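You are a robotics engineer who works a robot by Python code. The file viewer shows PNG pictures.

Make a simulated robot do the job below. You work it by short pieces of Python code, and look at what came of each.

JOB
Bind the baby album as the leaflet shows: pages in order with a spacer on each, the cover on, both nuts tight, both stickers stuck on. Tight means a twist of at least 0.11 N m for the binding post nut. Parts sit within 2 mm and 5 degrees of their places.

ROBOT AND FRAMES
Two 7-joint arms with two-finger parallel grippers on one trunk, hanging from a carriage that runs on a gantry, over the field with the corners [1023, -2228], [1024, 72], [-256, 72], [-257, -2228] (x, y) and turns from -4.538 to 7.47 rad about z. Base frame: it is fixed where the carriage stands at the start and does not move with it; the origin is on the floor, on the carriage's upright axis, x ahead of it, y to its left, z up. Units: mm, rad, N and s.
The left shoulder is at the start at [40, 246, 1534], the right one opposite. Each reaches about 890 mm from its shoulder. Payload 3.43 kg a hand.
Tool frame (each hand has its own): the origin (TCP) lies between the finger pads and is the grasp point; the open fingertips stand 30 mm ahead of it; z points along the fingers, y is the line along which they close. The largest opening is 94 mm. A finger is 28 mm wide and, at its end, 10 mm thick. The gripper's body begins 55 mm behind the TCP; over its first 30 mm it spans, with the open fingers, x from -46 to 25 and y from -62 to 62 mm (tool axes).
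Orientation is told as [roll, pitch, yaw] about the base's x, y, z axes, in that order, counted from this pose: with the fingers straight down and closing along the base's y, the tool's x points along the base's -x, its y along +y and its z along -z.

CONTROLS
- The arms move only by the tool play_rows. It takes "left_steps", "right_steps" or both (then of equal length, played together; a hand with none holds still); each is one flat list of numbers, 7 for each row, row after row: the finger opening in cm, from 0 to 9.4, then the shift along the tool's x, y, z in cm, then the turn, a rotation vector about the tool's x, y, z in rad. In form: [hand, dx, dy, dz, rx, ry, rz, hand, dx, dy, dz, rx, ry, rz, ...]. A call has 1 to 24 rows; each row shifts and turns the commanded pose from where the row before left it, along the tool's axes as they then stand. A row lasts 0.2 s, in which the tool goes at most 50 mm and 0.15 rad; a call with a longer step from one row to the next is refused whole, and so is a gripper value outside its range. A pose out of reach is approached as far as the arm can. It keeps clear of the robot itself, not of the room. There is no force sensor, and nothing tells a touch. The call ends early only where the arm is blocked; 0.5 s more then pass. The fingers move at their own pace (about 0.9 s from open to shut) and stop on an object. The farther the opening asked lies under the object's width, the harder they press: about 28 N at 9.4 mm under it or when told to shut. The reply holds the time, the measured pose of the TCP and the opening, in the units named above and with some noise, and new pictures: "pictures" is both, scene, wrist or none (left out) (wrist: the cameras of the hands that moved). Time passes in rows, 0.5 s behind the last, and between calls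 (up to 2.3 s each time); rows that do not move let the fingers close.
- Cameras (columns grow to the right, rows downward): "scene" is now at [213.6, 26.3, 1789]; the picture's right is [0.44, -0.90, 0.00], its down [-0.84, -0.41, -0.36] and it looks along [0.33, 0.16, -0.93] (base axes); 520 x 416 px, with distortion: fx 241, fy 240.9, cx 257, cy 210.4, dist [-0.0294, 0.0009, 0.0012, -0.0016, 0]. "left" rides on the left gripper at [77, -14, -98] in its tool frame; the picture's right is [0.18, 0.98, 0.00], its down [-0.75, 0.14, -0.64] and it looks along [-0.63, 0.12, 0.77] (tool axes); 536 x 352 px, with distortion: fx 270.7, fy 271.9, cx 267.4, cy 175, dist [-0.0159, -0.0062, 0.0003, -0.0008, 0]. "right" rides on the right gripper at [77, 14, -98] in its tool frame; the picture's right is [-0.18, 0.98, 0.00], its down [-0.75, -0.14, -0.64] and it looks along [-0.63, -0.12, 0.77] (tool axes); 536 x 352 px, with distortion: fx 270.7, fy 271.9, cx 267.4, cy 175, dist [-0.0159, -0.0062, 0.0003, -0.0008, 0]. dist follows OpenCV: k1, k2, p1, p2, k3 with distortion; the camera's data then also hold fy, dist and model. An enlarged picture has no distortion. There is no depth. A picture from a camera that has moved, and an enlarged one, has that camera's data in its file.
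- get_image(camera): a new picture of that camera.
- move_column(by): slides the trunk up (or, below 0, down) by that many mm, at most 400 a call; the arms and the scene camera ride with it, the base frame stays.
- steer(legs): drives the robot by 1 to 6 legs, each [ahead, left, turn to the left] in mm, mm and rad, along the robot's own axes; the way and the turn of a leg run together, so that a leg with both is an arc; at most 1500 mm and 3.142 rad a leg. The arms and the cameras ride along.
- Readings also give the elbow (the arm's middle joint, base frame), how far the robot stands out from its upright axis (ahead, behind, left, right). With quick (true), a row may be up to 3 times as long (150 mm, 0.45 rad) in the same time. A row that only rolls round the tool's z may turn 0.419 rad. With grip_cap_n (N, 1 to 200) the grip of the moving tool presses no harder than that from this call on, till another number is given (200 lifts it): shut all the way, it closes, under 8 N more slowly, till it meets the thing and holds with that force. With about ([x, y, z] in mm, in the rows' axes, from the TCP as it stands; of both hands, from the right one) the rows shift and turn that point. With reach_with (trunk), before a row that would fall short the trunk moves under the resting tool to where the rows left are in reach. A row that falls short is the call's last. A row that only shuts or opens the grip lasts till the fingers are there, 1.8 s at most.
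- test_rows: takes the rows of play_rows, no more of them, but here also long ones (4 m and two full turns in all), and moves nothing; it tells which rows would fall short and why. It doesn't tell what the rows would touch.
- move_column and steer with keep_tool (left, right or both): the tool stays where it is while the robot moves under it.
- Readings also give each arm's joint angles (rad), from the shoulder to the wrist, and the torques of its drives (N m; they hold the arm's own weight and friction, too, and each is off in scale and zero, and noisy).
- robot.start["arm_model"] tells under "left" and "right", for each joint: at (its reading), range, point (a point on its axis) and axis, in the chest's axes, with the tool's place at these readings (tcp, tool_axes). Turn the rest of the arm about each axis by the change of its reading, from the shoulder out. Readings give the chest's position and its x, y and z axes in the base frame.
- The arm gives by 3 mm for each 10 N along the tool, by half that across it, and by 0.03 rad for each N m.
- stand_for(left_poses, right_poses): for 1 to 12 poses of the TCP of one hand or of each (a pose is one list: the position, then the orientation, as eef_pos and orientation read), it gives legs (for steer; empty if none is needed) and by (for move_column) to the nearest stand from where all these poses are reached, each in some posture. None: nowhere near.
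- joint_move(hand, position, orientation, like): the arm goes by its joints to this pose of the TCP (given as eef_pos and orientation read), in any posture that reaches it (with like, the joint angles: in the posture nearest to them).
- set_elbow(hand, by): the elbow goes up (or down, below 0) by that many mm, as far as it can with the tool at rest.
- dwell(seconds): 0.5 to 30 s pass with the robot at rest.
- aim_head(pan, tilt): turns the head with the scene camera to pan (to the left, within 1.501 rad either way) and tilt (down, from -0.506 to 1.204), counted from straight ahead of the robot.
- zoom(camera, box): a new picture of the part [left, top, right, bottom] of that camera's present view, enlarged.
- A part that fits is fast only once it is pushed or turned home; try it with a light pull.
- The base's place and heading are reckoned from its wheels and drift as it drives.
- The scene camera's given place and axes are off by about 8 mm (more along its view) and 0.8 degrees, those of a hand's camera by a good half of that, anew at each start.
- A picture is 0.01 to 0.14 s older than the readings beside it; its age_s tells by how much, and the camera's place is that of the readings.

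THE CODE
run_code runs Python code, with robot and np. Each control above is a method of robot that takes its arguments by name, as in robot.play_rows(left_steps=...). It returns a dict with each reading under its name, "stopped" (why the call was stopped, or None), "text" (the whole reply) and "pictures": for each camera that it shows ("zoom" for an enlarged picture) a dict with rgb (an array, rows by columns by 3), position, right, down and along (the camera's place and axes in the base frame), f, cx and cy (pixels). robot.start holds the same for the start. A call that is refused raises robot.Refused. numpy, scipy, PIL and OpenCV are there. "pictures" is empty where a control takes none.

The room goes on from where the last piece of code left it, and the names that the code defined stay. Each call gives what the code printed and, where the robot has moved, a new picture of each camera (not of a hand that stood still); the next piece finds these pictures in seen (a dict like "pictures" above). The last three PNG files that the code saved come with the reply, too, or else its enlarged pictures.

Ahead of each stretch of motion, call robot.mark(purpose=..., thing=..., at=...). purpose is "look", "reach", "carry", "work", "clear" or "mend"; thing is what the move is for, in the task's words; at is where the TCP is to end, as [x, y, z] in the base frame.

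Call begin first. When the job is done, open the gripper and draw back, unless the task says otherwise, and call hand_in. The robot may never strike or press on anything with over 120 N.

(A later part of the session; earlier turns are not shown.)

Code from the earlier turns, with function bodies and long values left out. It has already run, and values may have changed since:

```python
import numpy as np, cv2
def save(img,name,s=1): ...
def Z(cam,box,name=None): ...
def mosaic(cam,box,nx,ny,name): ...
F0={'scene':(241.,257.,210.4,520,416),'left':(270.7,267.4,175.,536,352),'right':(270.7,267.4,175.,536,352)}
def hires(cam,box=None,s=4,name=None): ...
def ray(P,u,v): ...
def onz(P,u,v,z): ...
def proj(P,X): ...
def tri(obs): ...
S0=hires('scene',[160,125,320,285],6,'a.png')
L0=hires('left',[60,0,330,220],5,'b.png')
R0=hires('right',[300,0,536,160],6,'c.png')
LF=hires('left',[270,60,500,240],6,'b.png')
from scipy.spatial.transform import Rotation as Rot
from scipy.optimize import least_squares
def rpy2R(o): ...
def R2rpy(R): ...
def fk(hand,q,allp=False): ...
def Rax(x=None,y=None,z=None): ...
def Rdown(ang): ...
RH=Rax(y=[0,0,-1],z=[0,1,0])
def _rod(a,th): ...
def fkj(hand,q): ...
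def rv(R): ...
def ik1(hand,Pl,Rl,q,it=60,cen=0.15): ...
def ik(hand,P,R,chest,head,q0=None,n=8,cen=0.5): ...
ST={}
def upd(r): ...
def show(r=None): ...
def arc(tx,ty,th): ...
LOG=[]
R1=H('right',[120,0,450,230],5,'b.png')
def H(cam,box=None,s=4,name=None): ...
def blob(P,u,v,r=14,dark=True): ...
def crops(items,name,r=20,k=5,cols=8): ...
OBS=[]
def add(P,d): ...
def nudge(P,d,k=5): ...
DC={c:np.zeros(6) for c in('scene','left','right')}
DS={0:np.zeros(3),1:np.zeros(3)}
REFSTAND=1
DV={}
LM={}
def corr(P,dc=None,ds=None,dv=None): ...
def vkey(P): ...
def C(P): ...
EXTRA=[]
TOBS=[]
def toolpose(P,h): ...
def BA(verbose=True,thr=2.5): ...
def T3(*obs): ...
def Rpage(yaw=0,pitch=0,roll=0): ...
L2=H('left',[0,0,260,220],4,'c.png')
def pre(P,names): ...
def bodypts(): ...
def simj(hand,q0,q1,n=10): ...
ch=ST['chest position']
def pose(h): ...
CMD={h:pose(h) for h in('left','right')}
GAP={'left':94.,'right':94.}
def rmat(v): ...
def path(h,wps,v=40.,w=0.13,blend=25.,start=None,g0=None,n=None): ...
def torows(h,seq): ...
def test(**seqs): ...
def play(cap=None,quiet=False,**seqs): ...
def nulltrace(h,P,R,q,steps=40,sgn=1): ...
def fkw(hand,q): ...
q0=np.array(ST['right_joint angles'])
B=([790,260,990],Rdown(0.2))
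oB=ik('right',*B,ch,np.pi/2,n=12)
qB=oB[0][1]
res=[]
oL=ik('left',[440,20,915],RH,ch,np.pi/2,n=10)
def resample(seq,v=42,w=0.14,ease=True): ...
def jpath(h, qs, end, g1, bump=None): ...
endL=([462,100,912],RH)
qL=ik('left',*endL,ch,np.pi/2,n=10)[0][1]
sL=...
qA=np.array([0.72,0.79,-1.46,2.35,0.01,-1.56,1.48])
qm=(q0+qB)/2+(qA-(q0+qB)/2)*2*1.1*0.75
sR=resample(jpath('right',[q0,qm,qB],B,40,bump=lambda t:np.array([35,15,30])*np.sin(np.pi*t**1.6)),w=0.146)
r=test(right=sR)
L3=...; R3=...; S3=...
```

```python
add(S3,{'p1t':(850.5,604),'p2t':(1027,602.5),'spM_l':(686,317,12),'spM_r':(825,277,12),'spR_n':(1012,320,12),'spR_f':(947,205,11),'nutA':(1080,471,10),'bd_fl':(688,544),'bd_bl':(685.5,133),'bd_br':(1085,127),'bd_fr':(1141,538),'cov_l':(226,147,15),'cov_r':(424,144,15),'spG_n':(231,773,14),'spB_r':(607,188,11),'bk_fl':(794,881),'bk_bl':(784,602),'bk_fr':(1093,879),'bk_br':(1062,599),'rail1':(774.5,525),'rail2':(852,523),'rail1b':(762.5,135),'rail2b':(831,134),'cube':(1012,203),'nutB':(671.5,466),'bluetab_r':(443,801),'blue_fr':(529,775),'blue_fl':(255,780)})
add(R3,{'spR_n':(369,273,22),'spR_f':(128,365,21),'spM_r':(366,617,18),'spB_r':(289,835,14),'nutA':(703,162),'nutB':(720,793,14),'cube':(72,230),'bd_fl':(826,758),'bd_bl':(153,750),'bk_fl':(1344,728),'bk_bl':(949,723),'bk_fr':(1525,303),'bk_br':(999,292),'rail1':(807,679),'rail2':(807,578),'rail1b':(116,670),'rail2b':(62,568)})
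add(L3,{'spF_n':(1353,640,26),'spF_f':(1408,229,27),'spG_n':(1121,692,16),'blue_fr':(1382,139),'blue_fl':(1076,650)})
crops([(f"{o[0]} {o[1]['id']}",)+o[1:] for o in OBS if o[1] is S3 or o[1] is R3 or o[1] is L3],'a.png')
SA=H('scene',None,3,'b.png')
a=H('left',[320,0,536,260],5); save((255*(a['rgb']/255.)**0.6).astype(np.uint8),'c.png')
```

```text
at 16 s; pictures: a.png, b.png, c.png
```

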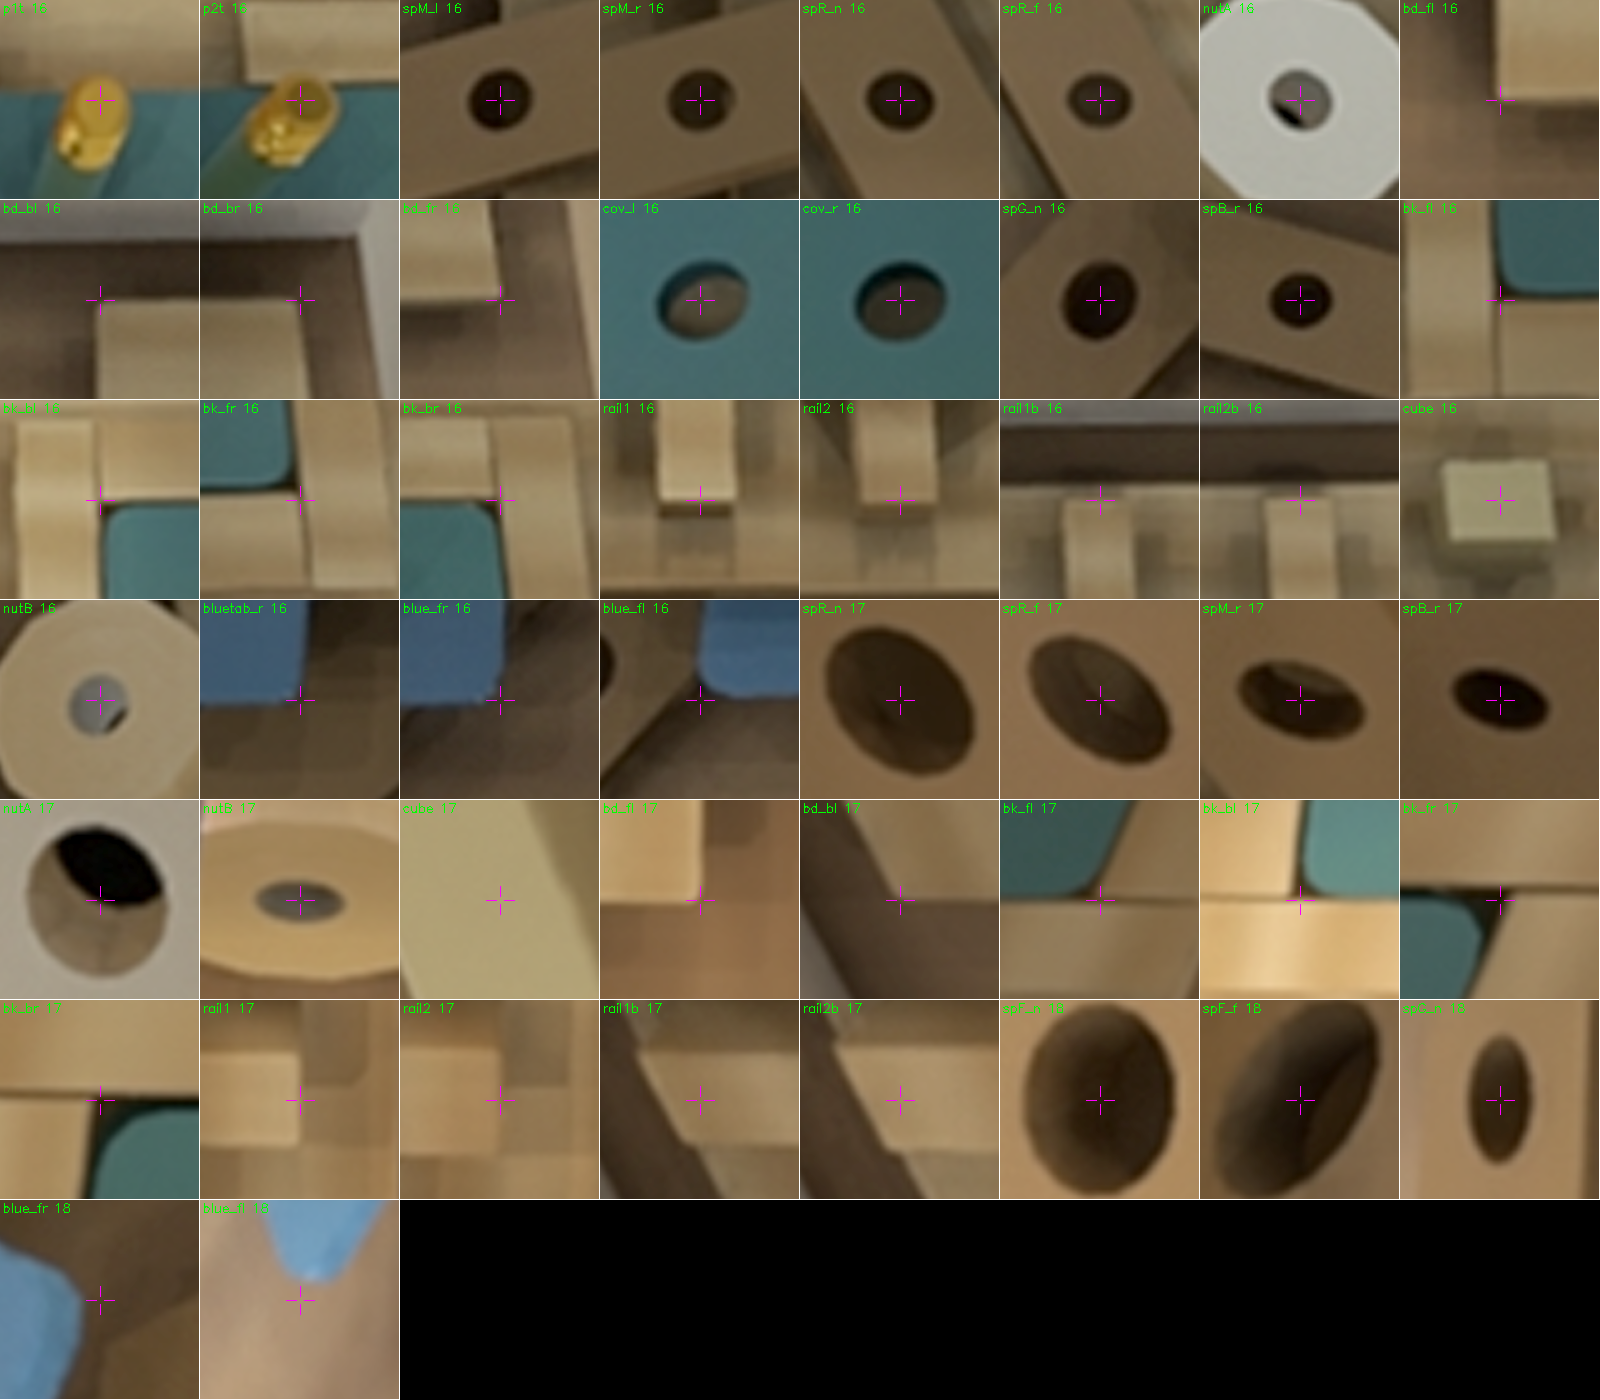

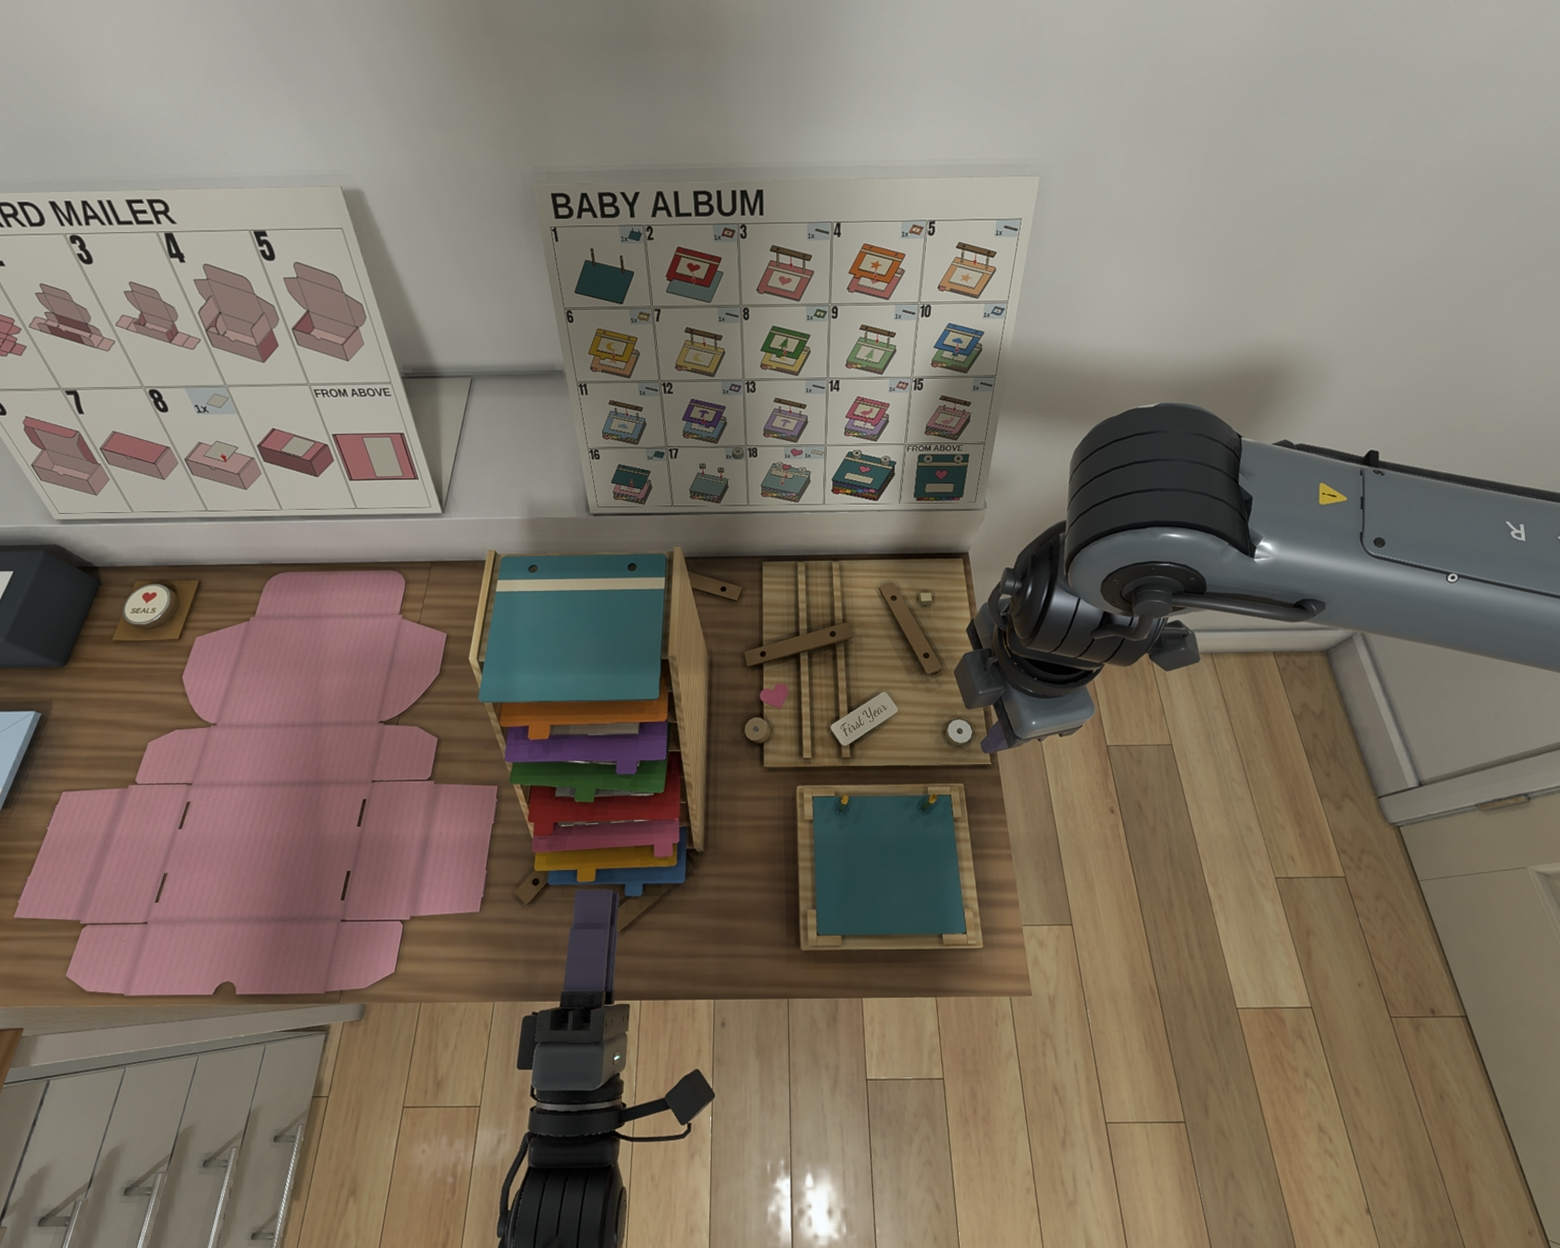

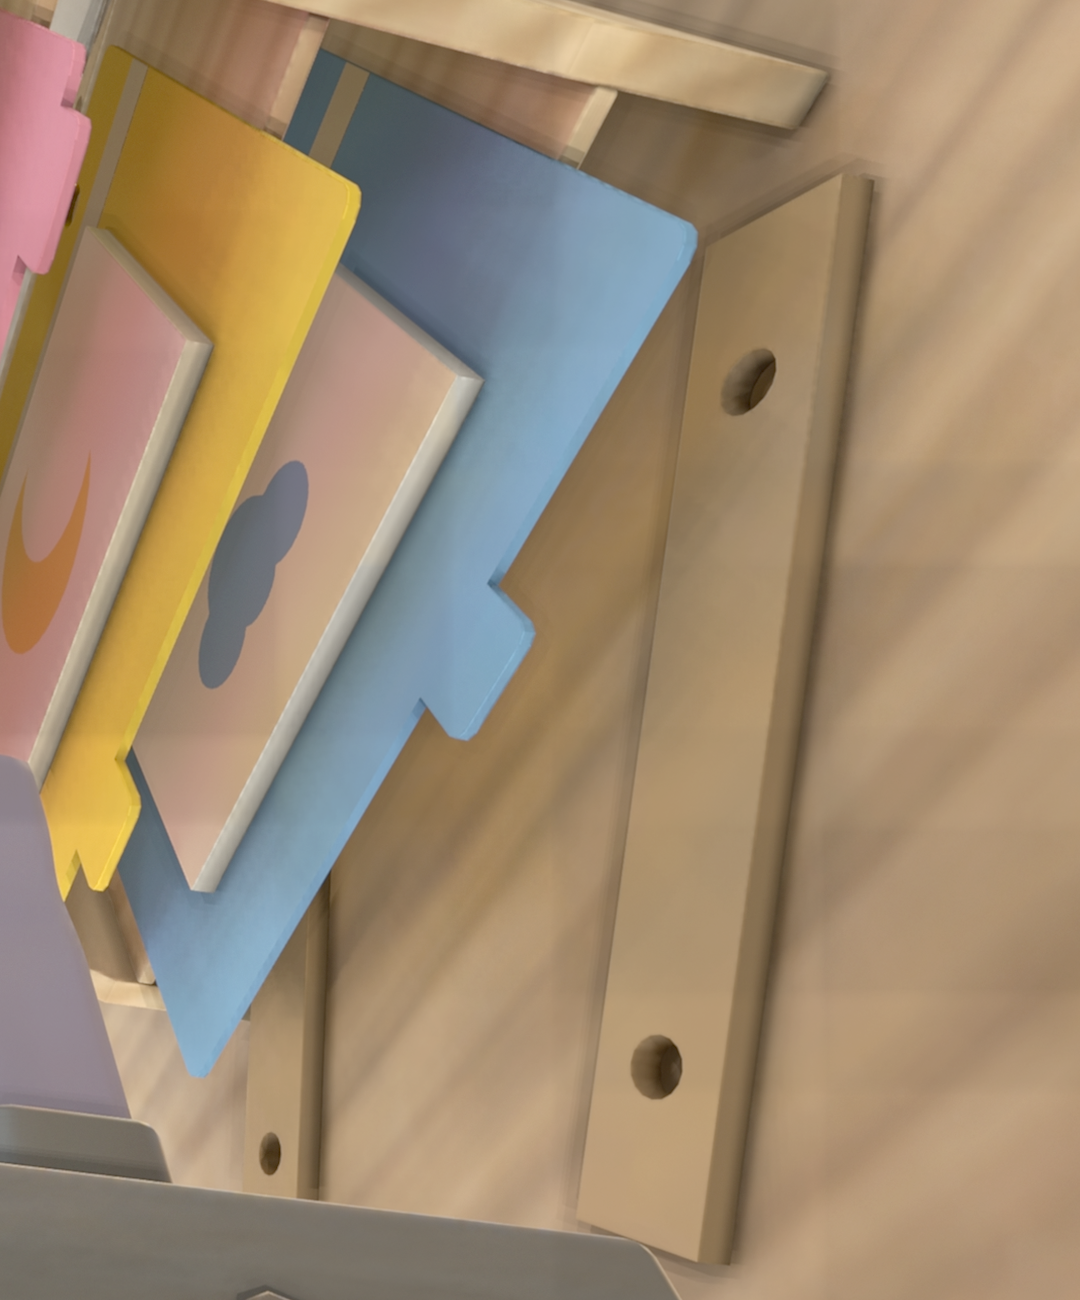

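```python
nudge(S3,{'p1t':(2,2),'p2t':(8,1),'bd_fl':(-2,0),'bd_bl':(-3,0),'bd_fr':(1,-2),'cov_l':(3,1),'cov_r':(1,1),'bk_fl':(-3,-1),'bk_bl':(1,1),'bk_fr':(0,-9),'bk_br':(-2,1),'rail1':(-3,2),'rail2':(-1,4),'rail1b':(-2,0),'rail2b':(0,-1),'cube':(-1,0),'nutB':(-2,5),'nutA':(0,0),'spM_r':(2,0),'blue_fr':(3,4),'blue_fl':(-3,-2)})
nudge(R3,{'nutA':(-3,1),'cube':(-20,0),'bd_fl':(0,4),'bd_bl':(-5,-1),'bk_fl':(-3,0),'bk_bl':(-10,-2),'bk_fr':(15,-14),'bk_br':(-8,-5),'rail1':(0,-2),'rail2':(0,1),'rail1b':(-39,-3),'rail2b':(-38,-2),'nutB':(0,1)})
OBS[:]=[o for o in OBS if o[0] not in('blue_fr','blue_fl','bluetab_r') and not(o[0]=='cube' and o[1] is R3)]
L0['ST']=R0['ST']=LF['ST']=S0['ST']={k:v for k,v in robot.start.items() if k not in('pictures','text')}
tips=[('tip',L3,778,338,'left',1,-1),('tip',L3,877,356,'left',1,1),('tip',L2,740,400,'left',1,-1),('tip',LF,545,418,'left',1,1),('tip',LF,440,645,'left',-1,1),
('tip',R3,655,470,'right',1,-1),('tip',R3,960,416,'right',1,1),('tip',R3,706,628,'right',-1,-1),('tip',R1,288,627,'right',1,-1),('tip',R1,371,815,'right',-1,-1),('tip',R1,1161,476,'right',1,1),('tip',R0,313,571,'right',1,1),('tip',R0,310,850,'right',-1,1),('top',S3,347,790,'left',0,-1)]
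crops([(f"{t[4]} {t[5]} {t[6]}",t[1],t[2],t[3]) for t in tips],'a.png',r=33,k=3)
for t in tips:
    P=t[1]; p,R=toolpose(P,t[4]); g=P['ST'][t[4]+'_finger_gap']; Q=corr(P,ds=np.zeros(3))
    print(t[2:],proj(Q,p+R@[14*t[5],t[6]*g/2,30]).round())
```

```text
(778, 338, 'left', 1, -1) [784. 340.]
(877, 356, 'left', 1, 1) [872. 356.]
(740, 400, 'left', 1, -1) [746. 395.]
(545, 418, 'left', 1, 1) [550. 405.]
(440, 645, 'left', -1, 1) [440. 644.]
(655, 470, 'right', 1, -1) [654. 473.]
(960, 416, 'right', 1, 1) [957. 422.]
(706, 628, 'right', -1, -1) [707. 642.]
(288, 627, 'right', 1, -1) [254. 592.]
(371, 815, 'right', -1, -1) [350. 799.]
(1161, 476, 'right', 1, 1) [1159.  436.]
(313, 571, 'right', 1, 1) [299. 570.]
(310, 850, 'right', -1, 1) [295. 850.]
(347, 790, 'left', 0, -1) [352. 794.]
at 16 s; pictures: a.png
```

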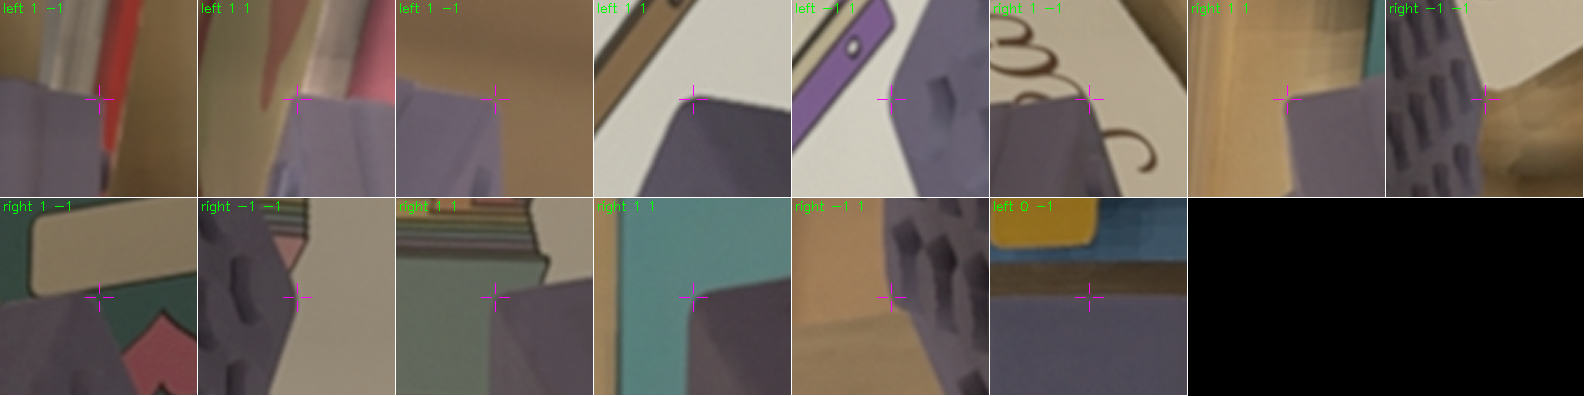

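```python
for P in LOG:
    if P['cam']!='scene' and 'ST' in P:
        p,R=toolpose(P,P['cam']); print(P['id'],P['cam'],P['ST']['time'],R.T@(P['position']-p),R.T@P['along'],R.T@P['right'],P['position'])
for i in range(3):
    r=robot.get_image(camera='left'); print([k for k in r.keys()]); print(r['text']); p=r['pictures']['left']; print(p['position'],p['along'],p['age_s'])
for h in('left','right'):
    P,R,_=fkw(h,ST[h+'_joint angles']); print(h,P,pose(h)[0],rv(R@pose(h)[1].T)*1000)
```

```text
1 right 5.6 [ 74.113  14.241 -98.274] [-0.63  -0.119  0.768] [-0.185  0.983  0.001] [ 619.3  349.4 1283.3]
2 right 5.6 [ 74.113  14.241 -98.274] [-0.63  -0.119  0.768] [-0.185  0.983  0.001] [ 619.3  349.4 1283.3]
3 left 5.6 [ 77.403 -15.584 -97.5  ] [-0.631  0.118  0.766] [ 0.183  0.983 -0.   ] [ 213.8  139.3 1364.2]
5 left 0.0 [ 75.2   -15.198 -98.385] [-0.632  0.119  0.766] [ 0.184  0.983 -0.001] [ 287.8  400.4 1364.6]
6 right 0.0 [ 78.115  15.122 -97.6  ] [-0.632 -0.118  0.766] [-0.184  0.983 -0.   ] [ 493.7   -5.8 1282.2]
7 left 0.0 [ 75.2   -15.198 -98.385] [-0.632  0.119  0.766] [ 0.184  0.983 -0.001] [ 287.8  400.4 1364.6]
9 right 5.6 [ 74.113  14.241 -98.274] [-0.63  -0.119  0.768] [-0.185  0.983  0.001] [ 619.3  349.4 1283.3]
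12 right 8.9 [ 76.016  15.439 -96.676] [-0.63  -0.118  0.767] [-0.185  0.983 -0.   ] [ 620.3  348.4 1039.3]
13 left 8.9 [ 75.603 -15.585 -98.2  ] [-0.632  0.118  0.766] [ 0.183  0.983 -0.   ] [ 213.9  139.7 1121.3]
14 right 8.9 [ 76.016  15.439 -96.676] [-0.63  -0.118  0.767] [-0.185  0.983 -0.   ] [ 620.3  348.4 1039.3]
17 right 16.3 [ 78.191  12.959 -96.678] [-0.629 -0.116  0.769] [-0.183  0.983 -0.002] [ 868.5  264.3 1087.3]
18 left 16.3 [ 76.713 -14.624 -98.335] [-0.631  0.116  0.767] [0.184 0.983 0.002] [539.9   1.7 928.3]
20 left 16.3 [ 76.713 -14.624 -98.335] [-0.631  0.116  0.767] [0.184 0.983 0.002] [539.9   1.7 928.3]
['stopped', 'text', 'taken', 'pictures']
taken
[539.9   1.7 928.3] [-0.627  0.769 -0.123] 0.033
['stopped', 'text', 'taken', 'pictures']
taken
[539.9   1.7 928.3] [-0.627  0.769 -0.123] 0.033
['stopped', 'text', 'taken', 'pictures']
taken
[539.9   1.7 928.3] [-0.627  0.769 -0.123] 0.033
left [462.57  100.828 913.139] [463.7 100.3 912.8] [ 2.397  1.186 -0.479]
right [790.267 262.383 990.125] [789.2 261.4 990.7] [ 0.362 -0.684  2.791]
at 16 s; pictures: none, as the robot has not moved
```

```python
def TC(P,dc=None):
    s=1 if P['cam']=='right' else -1; az=np.radians(10.62); el=np.radians(40.0)
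    al=np.array([-np.sin(el)*np.cos(az),-s*np.sin(el)*np.sin(az),np.cos(el)]); ri=np.array([-s*np.sin(az),np.cos(az),0])
    Q=dict(P); Q.update(position=np.array([76.8,s*14.4,-97.7]),along=al,right=ri,down=np.cross(al,ri)); return corr(Q,dc,np.zeros(3))
TOBS[:]=tips[:-1]; TIP=np.array([14,0.,30]); SOBS=[(S3,347,790,'left',np.array([0,-14,30.]))]
DIST=[('cov_l','cov_r'),('p1t','p2t'),('spM_l','spM_r'),('spR_n','spR_f'),('spB_l','spB_r')]
EXTRA[:]=[lambda L:np.diff([np.linalg.norm(L[a]-L[b]) for a,b in DIST if a in L and b in L])/0.25,
          lambda L:np.array([L['p1t'][2]-L['p2t'][2]]+[L['bk_fl'][2]-L[k][2] for k in('bk_fr','bk_bl','bk_br')]+[L['bd_fl'][2]-L[k][2] for k in('bd_fr','bd_bl','bd_br')]+[L['spF_n'][2]-L[k][2] for k in('spG_n','spB_l','spB_r')])/0.2]
def BA(verbose=True,thr=2.5):
    global TIP
    from collections import Counter
    cnt=Counter(o[0] for o in OBS); names=[n for n in cnt if cnt[n]>=2]
    ob=[o for o in OBS if o[0] in names]
    for n in names:
        if n not in LM: LM[n]=tri([(C(o[1]),o[2],o[3]) for o in ob if o[0]==n])[0]
    stands=[s for s in DS if s!=REFSTAND]; views=list({vkey(o[1]) for o in ob}); cams=['scene','left','right']
    sc=np.array([1,1,1,500,500,500.])
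    x0=np.concatenate([DC[c]*sc for c in cams]+[DS[s]*[1,1,500] for s in stands]+[DV.get(v,np.zeros(6))*sc for v in views]+[LM[n] for n in names]+[TIP])
    grp={}
    for o in ob: grp.setdefault(id(o[1]),(o[1],[]))[1].append(o)
    grp=[(P,vkey(P),[names.index(o[0]) for o in l],np.array([o[2:4] for o in l]),l) for P,l in grp.values()]
    def un(x):
        dc={c:x[6*i:6*i+6]/sc for i,c in enumerate(cams)}; k=18
        ds={s:x[k+3*i:k+3*i+3]/[1,1,500] for i,s in enumerate(stands)}; ds[REFSTAND]=np.zeros(3); k+=3*len(stands)
        dv={v:x[k+6*i:k+6*i+6]/sc for i,v in enumerate(views)}; k+=6*len(views)
        return dc,ds,dv,x[k:k+3*len(names)].reshape(-1,3),x[-3:]
    def f(x,det=False):
        dc,ds,dv,X,T=un(x); r=[]; D=[]
        for P,vk,idx,uv,l in grp:
            e=(proj(corr(P,dc[P['cam']],ds[P['stand']],dv[vk]),X[idx])-uv)
            sg=np.maximum(0.13*P['f']/F0[P['cam']][0],0.15*P['f']/np.linalg.norm(X[idx]-P['position'],axis=1))[:,None]
            r.append((e/sg).ravel())
            if det: D+=[(o[0],P['id'],ee,np.linalg.norm(ee/s_)) for o,ee,s_ in zip(l,e,sg)]
        for n,P,u,v,h,sx,sy in TOBS:
            Xt=np.array([sx*T[0],sy*(P['ST'][h+'_finger_gap']/2+T[1]),T[2]]); e=proj(TC(P,dc[h]),Xt)-[u,v]; sg=(0.35 if sx>0 else 0.6)*P['f']/150; r.append(e/sg)
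            if det: D.append((n,P['id'],e,np.linalg.norm(e/sg)))
        for P,u,v,h,Xt in SOBS:
            p,R=toolpose(P,h); Xw=p+R@Xt; e=proj(corr(P,dc[P['cam']],np.zeros(3),dv[vkey(P)]),Xw)-[u,v]; sg=1.1*P['f']/np.linalg.norm(Xw-P['position']); r.append(e/sg)
            if det: D.append(('sobs',P['id'],e,np.linalg.norm(e/sg)))
        r.append((T-[13.7,0,29.8])/[.5,.5,.5])
        for c in cams: r.append(dc[c]/(np.array([4,4,7,.009,.009,.009])*(1 if c=='scene' else .6)))
        for s in stands: r.append(ds[s]/[8,8,.01])
        for v in views: r.append(dv[v]/[.8,.8,.8,.001,.001,.001])
        L=dict(zip(names,X))
        for g in EXTRA: r.append(np.atleast_1d(g(L)))
        return D if det else np.concatenate(r)
    s=least_squares(f,x0,loss='soft_l1',f_scale=2.0,max_nfev=30)
    dc,ds,dv,X,T=un(s.x); DC.update(dc); DS.update(ds); DV.update(dv); LM.update(dict(zip(names,X))); TIP=T
    cov=np.linalg.pinv(s.jac.T@s.jac); sd=np.sqrt(np.diag(cov))
    if verbose:
        print('cost',s.cost,'n',len(s.fun),len(x0),'TIP',TIP)
        for i,c in enumerate(cams): print(c,DC[c]*[1,1,1,1000,1000,1000],'+-',sd[6*i:6*i+6]*[1,1,1,2,2,2])
        print({k:v for k,v in DS.items()})
        k=18+3*len(stands)+6*len(views)
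        for i,n in enumerate(names):
            if verbose is True or n in verbose: print(n,np.round(LM[n],1),np.round(sd[k+3*i:k+3*i+3],1),cnt[n])
        for d in f(s.x,True):
            if d[3]>thr: print('bad',d)
BA()
print([round(float(np.linalg.norm(LM[a]-LM[b])),2) for a,b in DIST])
a=H('left',[230,0,330,150],8,'a.png')
```

```text
cost 34.819770510618184 n 420 171 TIP [13.689  0.825 29.702]
scene [ 1.3    1.055  4.168  6.009 -8.179 14.965] +- [1.105 1.031 1.163 1.154 1.275 1.423]
left [-1.27   0.586 -5.617  7.394 -6.391  2.482] +- [0.297 0.422 0.776 1.359 1.511 1.406]
right [ 1.136  0.974 -6.112 -7.303 -1.495 -2.312] +- [0.234 0.387 0.71  1.223 1.252 1.179]
{0: array([0.048, 0.53 , 0.   ]), 1: array([0., 0., 0.])}
p1t [674.3 210.1 889.8] [0.5 0.5 0.9] 5
p2t [754.3 209.9 889.8] [0.5 0.6 0.9] 4
nutA [803.1 291.7 816.7] [0.5 0.6 0.8] 5
spR_n [776.4 376.2 818.3] [0.5 0.6 0.8] 6
spR_f [748.2 450.6 810.6] [0.5 0.6 0.8] 6
spM_r [675.6 400.2 825.4] [0.5 0.5 0.8] 6
bd_fr [834.2 259.9 804.3] [0.6 0.6 0.9] 4
bd_br [834.  504.4 804.2] [0.7 0.7 0.8] 6
bd_fl [599.3 259.5 804.2] [0.5 0.5 0.8] 5
cov_l [ 419.2  366.2 1038.8] [0.5 0.6 0.8] 6
cov_r [ 499.1  366.3 1038.8] [0.5 0.5 0.8] 6
spF_n [447.2 104.  803.6] [0.5 0.6 0.8] 5
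spG_n [375.1 149.1 803.7] [0.6 0.6 0.8] 5
spB_l [477.8 495.2 803.6] [0.5 0.6 0.8] 5
cube [784.  449.4 814.3] [0.6 0.6 0.9] 6
bk_fl [646.8  96.9 837.1] [0.5 0.5 0.8] 7
bk_bl [646.8 222.  837.1] [0.5 0.5 0.8] 6
bk_fr [781.6  97.1 837.1] [0.6 0.6 0.8] 5
rail1 [644.1 266.6 813. ] [0.5 0.5 0.8] 6
rail2 [684.1 266.7 813. ] [0.5 0.5 0.8] 6
spM_l [598.9 384.8 808.8] [0.4 0.5 0.9] 5
bd_bl [599.3 504.3 804.2] [0.5 0.6 0.8] 7
spB_r [553.4 469.2 803.6] [0.5 0.6 0.8] 6
rail1b [643.9 497.4 813.1] [0.5 0.6 0.8] 5
rail2b [684.1 497.2 813.4] [0.5 0.6 0.8] 5
nutB [591.2 297.8 814.5] [0.5 0.5 0.9] 4
bk_br [781.5 222.1 837.1] [0.5 0.5 0.8] 2
[79.95, 80.04, 80.0, 80.0, 79.99]
at 16 s; pictures: a.png
```

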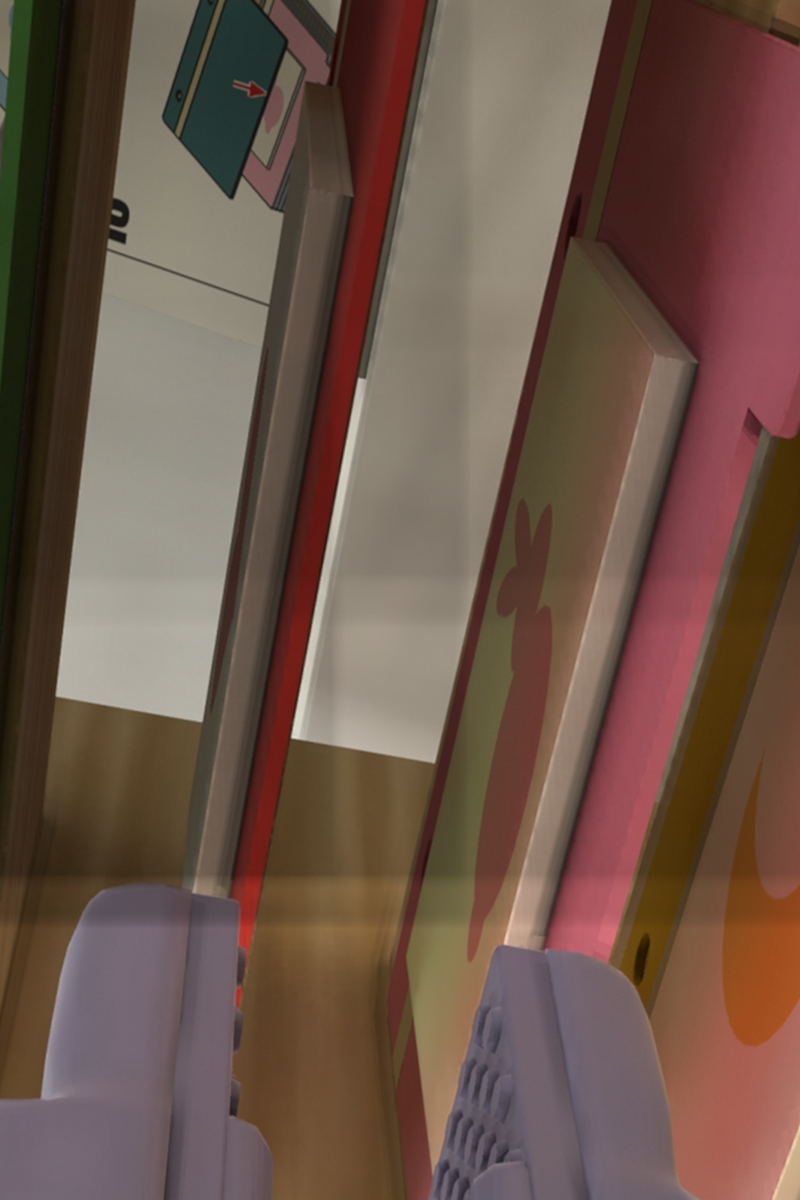

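```python
from scipy.ndimage import map_coordinates, gaussian_filter1d
def samp(P,uv):
    uv=np.asarray(uv); im=P['rgb']
    return np.stack([map_coordinates(im[...,c].astype(np.float32),[uv[...,1],uv[...,0]],order=1,mode='nearest') for c in range(3)],-1)
def ortho(Q,c,size=(80,80),k=8,name=None,ex=(1,0,0),ey=(0,1,0),grid=10,marks=(),gam=0.75):
    c=np.array(c,float); ex=np.array(ex,float); ey=np.array(ey,float)
    a=(np.arange(int(size[0]*k))-size[0]*k/2)/k; b=(size[1]*k/2-np.arange(int(size[1]*k)))/k
    X=c+a[None,:,None]*ex+b[:,None,None]*ey; uv=proj(Q,X).astype(np.float32)
    im=cv2.remap(Q['rgb'],uv[...,0],uv[...,1],cv2.INTER_CUBIC); im=(255*(im/255.)**gam).astype(np.uint8).copy()
    if grid:
        ca,cb=c@ex,c@ey
        for gx in np.arange(np.ceil((ca+a[0])/grid)*grid,ca+a[-1],grid):
            u=int(round((gx-ca-a[0])*k)); cv2.putText(im,f'{gx:.0f}',(u-12,11),0,0.38,(0,255,0),1)
            for gy in np.arange(np.ceil((cb+b[-1])/grid)*grid,cb+b[0],grid):
                v=int(round((b[0]+cb-gy)*k)); cv2.circle(im,(u,v),1,(0,255,0),-1)
        for gy in np.arange(np.ceil((cb+b[-1])/grid)*grid,cb+b[0],grid):
            v=int(round((b[0]+cb-gy)*k)); cv2.putText(im,f'{gy:.0f}',(1,v+4),0,0.38,(0,255,0),1)
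    for m in marks:
        d=np.array(m[:3])-c; u=(d@ex-a[0])*k; v=(b[0]-d@ey)*k
        cv2.circle(im,(int(u*16),int(v*16)),int((m[3] if len(m)>3 else 0.3)*k*16),(255,0,255),1,cv2.LINE_AA,4)
    if name: save(im,name)
    return im
def edge(Q,A,B,nrm,w=3.,n=25,col=None):
    """edge near the 3-D segment A-B, searched along the 3-D direction nrm (+-w mm). returns the fitted ends and rms"""
    A=np.array(A,float); B=np.array(B,float); nrm=np.array(nrm,float); s=np.linspace(0,1,n); o=np.arange(-w,w+.01,.05)
    X=A+(B-A)*s[:,None,None]+nrm*o[None,:,None]; I=samp(Q,proj(Q,X))
    G=gaussian_filter1d(I,4,axis=1,order=1); G=np.linalg.norm(G,axis=2) if col is None else G@np.array(col,float)
    G[:,:5]=0; G[:,-5:]=0; d=o[G.argmax(1)]
    r=least_squares(lambda x:x[0]+x[1]*s-d,[np.median(d),0],loss='cauchy',f_scale=0.15); e=r.fun
    return A+nrm*r.x[0],B+nrm*(r.x[0]+r.x[1]),round(float(np.median(np.abs(e))),2)
Q3=C(S3); QL=C(L3)
PZ=dict(blue=826,yellow=856,pink=886,red=916,green=946,purple=976,orange=1006,cover=1038.8)
pe={'blue':((255,780),(529,775)),'yellow':((228,752),(513,740)),'pink':((224,713),(517,694)),'red':((215,656),(519,648)),'green':((179,577),(490,594)),'purple':((168,532),(494,529)),'orange':((159,462),(496,451)),'cover':((116,414),(477,408))}
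for k,(a,b) in pe.items(): print(k,onz(Q3,*a,PZ[k]).round(1),onz(Q3,*b,PZ[k]).round(1))
# heights from the side view: where a ray meets the upright plane through the page's front edge
def onplane(Q,u,v,p0,n):
    d=ray(Q,u,v); return Q['position']+d*((np.array(p0,float)-Q['position'])@n)/(d@n)
QA=C(a) if isinstance(a,dict) else C(LOG[-1])
for k,Q,uvs in(('red',QA,[(427,0),(361,378),(291,738),(262,900)]),('blue',QL,[(1320,240),(1150,522)]),('yellow',QL,[(1130,235),(1060,400)]),('pink',QL,[(960,215),(925,345)]),('green',QL,[(700,100),(668,400)]),('purple',QL,[(580,200),(575,380)]),('orange',QL,[(483,100),(494,330)]),('cover',QL,[(368,50),(405,320)])):
    A,B=[onz(Q3,*x,PZ[k]) for x in pe[k]]; n=np.cross(B-A,[0,0,1.]); print(k,[onplane(Q,u,v,A,n).round(1) for u,v in uvs])
ortho(Q3,[460,215,916],(160,110),7,'a.png')
print(QL['position'],pose('left')[0], QL['position']-pose('left')[1]@TC(L3)['position'])
```

```text
blue [394.3 143.9 826. ] [524.1 144.7 826. ]
yellow [389.7 153.5 856. ] [520.  157.2 856. ]
pink [395.7 166.7 886. ] [525.  173.2 886. ]
red [398.8 186.3 916. ] [529.1 188.  916. ]
green [389.8 213.7 946. ] [520.3 204.9 946. ]
purple [394.1 225.1 976. ] [525.3 224.5 976. ]
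orange [ 398.3  245.  1006. ] [ 529.3  247.6 1006. ]
cover [ 392.7  253.6 1038.8] [ 526.7  253.9 1038.8]
red [array([523.1, 187.9, 916. ]), array([496.5, 187.6, 915.7]), array([465.6, 187.2, 915.9]), array([449.5, 186.9, 915.7])]
blue [array([506.9, 144.6, 826.6]), array([439.5, 144.2, 827.6])]
yellow [array([498.1, 156.6, 855.6]), array([460.9, 155.5, 855.5])]
pink [array([491.4, 171.5, 885.9]), array([461.7, 170. , 885.3])]
green [array([495.6, 206.5, 944.9]), array([410.1, 212.3, 946.3])]
purple [array([460.9, 224.8, 975.9]), array([404.3, 225. , 976.8])]
orange [array([ 475.7,  246.5, 1007.1]), array([ 406.1,  245.2, 1007.4])]
cover [array([ 480.8,  253.8, 1039.8]), array([ 399.8,  253.6, 1039.4])]
[542.388  -3.09  929.561] [463.7 100.3 912.8] [463.253  99.558 912.419]
at 16 s; pictures: a.png
```

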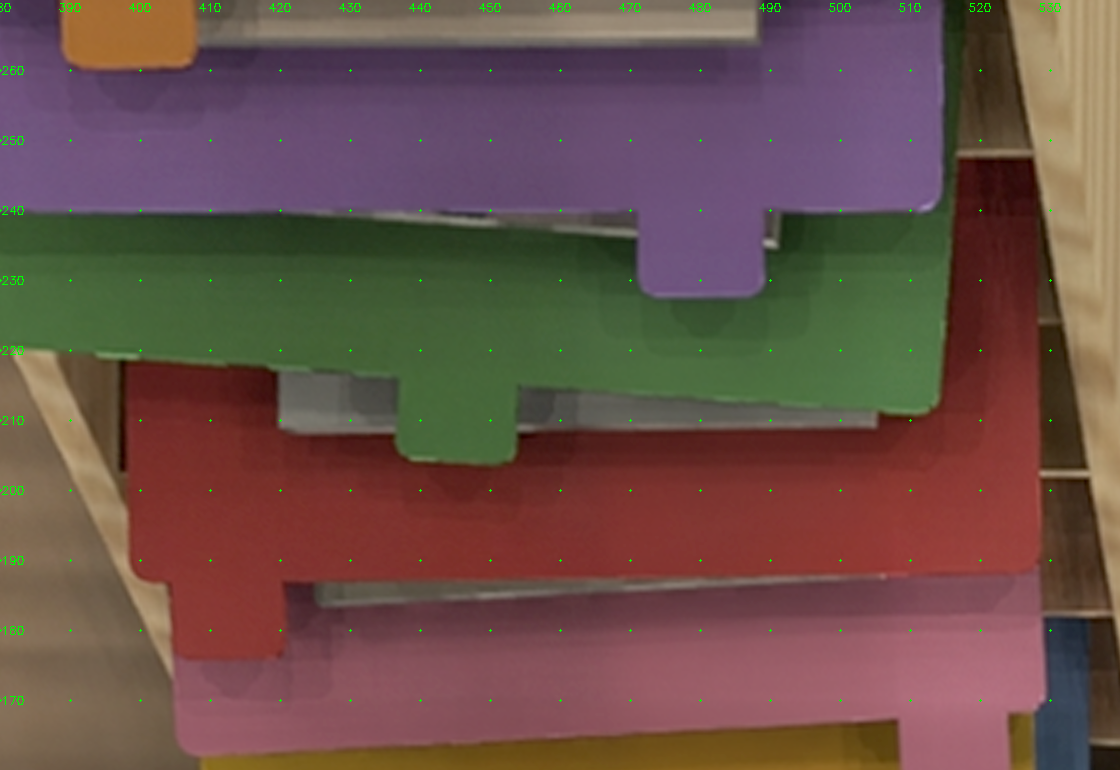

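```python
BIAS={'left':(np.array([1.2,-0.4,0.4]),np.array([-5.,-3.5,-4.5])/1000),'right':(np.array([-0.3,1.2,0.4]),np.zeros(3))}
def W(h,p,R,**k): return dict(p=np.array(p,float)-BIAS[h][0],R=rmat(-BIAS[h][1])@R,**k)
def grip(h,g,n=1): return [(CMD[h][0],CMD[h][1],g)]*n
def spframe(a,b):
    "a: hole on the camera side, b: the other. returns centre and tool axes"
    a=np.array(a,float); b=np.array(b,float); u=(a-b)/np.linalg.norm(a-b); z=np.array([0,0,-1.]); z=z-(z@u)*u
    return (a+b)/2,Rax(x=u,z=z)
cM,RM=spframe(LM['spM_r'],LM['spM_l'])
hov=cM+RM@[18,0,-30-45]
Rr=Rpage(np.radians(0.6))
sL=path('left',[W('left',[463.7,135,916.5],Rr,g=14),W('left',[463.6,174.6,916.5],Rr,v=20)],v=25)
sR=path('right',[W('right',hov+[20,-20,45],RM,g=34,b=40),W('right',hov,RM)],v=40)
r=test(left=sL,right=sR)
if r['text'].count('short')==0:
    robot.mark(purpose='reach',thing='red page (left hand); first spacer (right hand)',at=[463.6,174.6,916.5])
    play(left=sL,right=sR)
    L4=H('left',[130,0,430,240],4,'a.png')
    R4=H('right',[100,0,480,250],4,'b.png')
    S4=H('scene',[140,165,350,345],5,'c.png')
```

```text
7 rows: every row is in reach
NOTE ["left joints allow a turn about the tool's z of: [4.712, -1.571]", "right joints allow a turn about the tool's z of: [2.094, -4.189]"]
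left at [462.8 175.7 917.5] gap 13.9 err [0.4 0.7 1.4] [ 2.2 -2.4  0.6] q [-0.58  0.4  -0.78  2.08  0.88  0.23  1.6 ] elbow [253.1, -264.7, 1010.6] chest [613.8, -146.7, 1292.7]
right at [637.9 392.5 891.5] gap 34.7 err [-1.7  0.8 -2.3] [ 0.6 -2.8 -1.3] q [ 1.58 -0.13 -2.17  1.06 -1.23  0.19  1.02] elbow [789.0, 223.2, 1284.3] chest [613.8, -146.7, 1292.7]
at 18 s; pictures: scene, right, left, a.png, b.png, c.png
```

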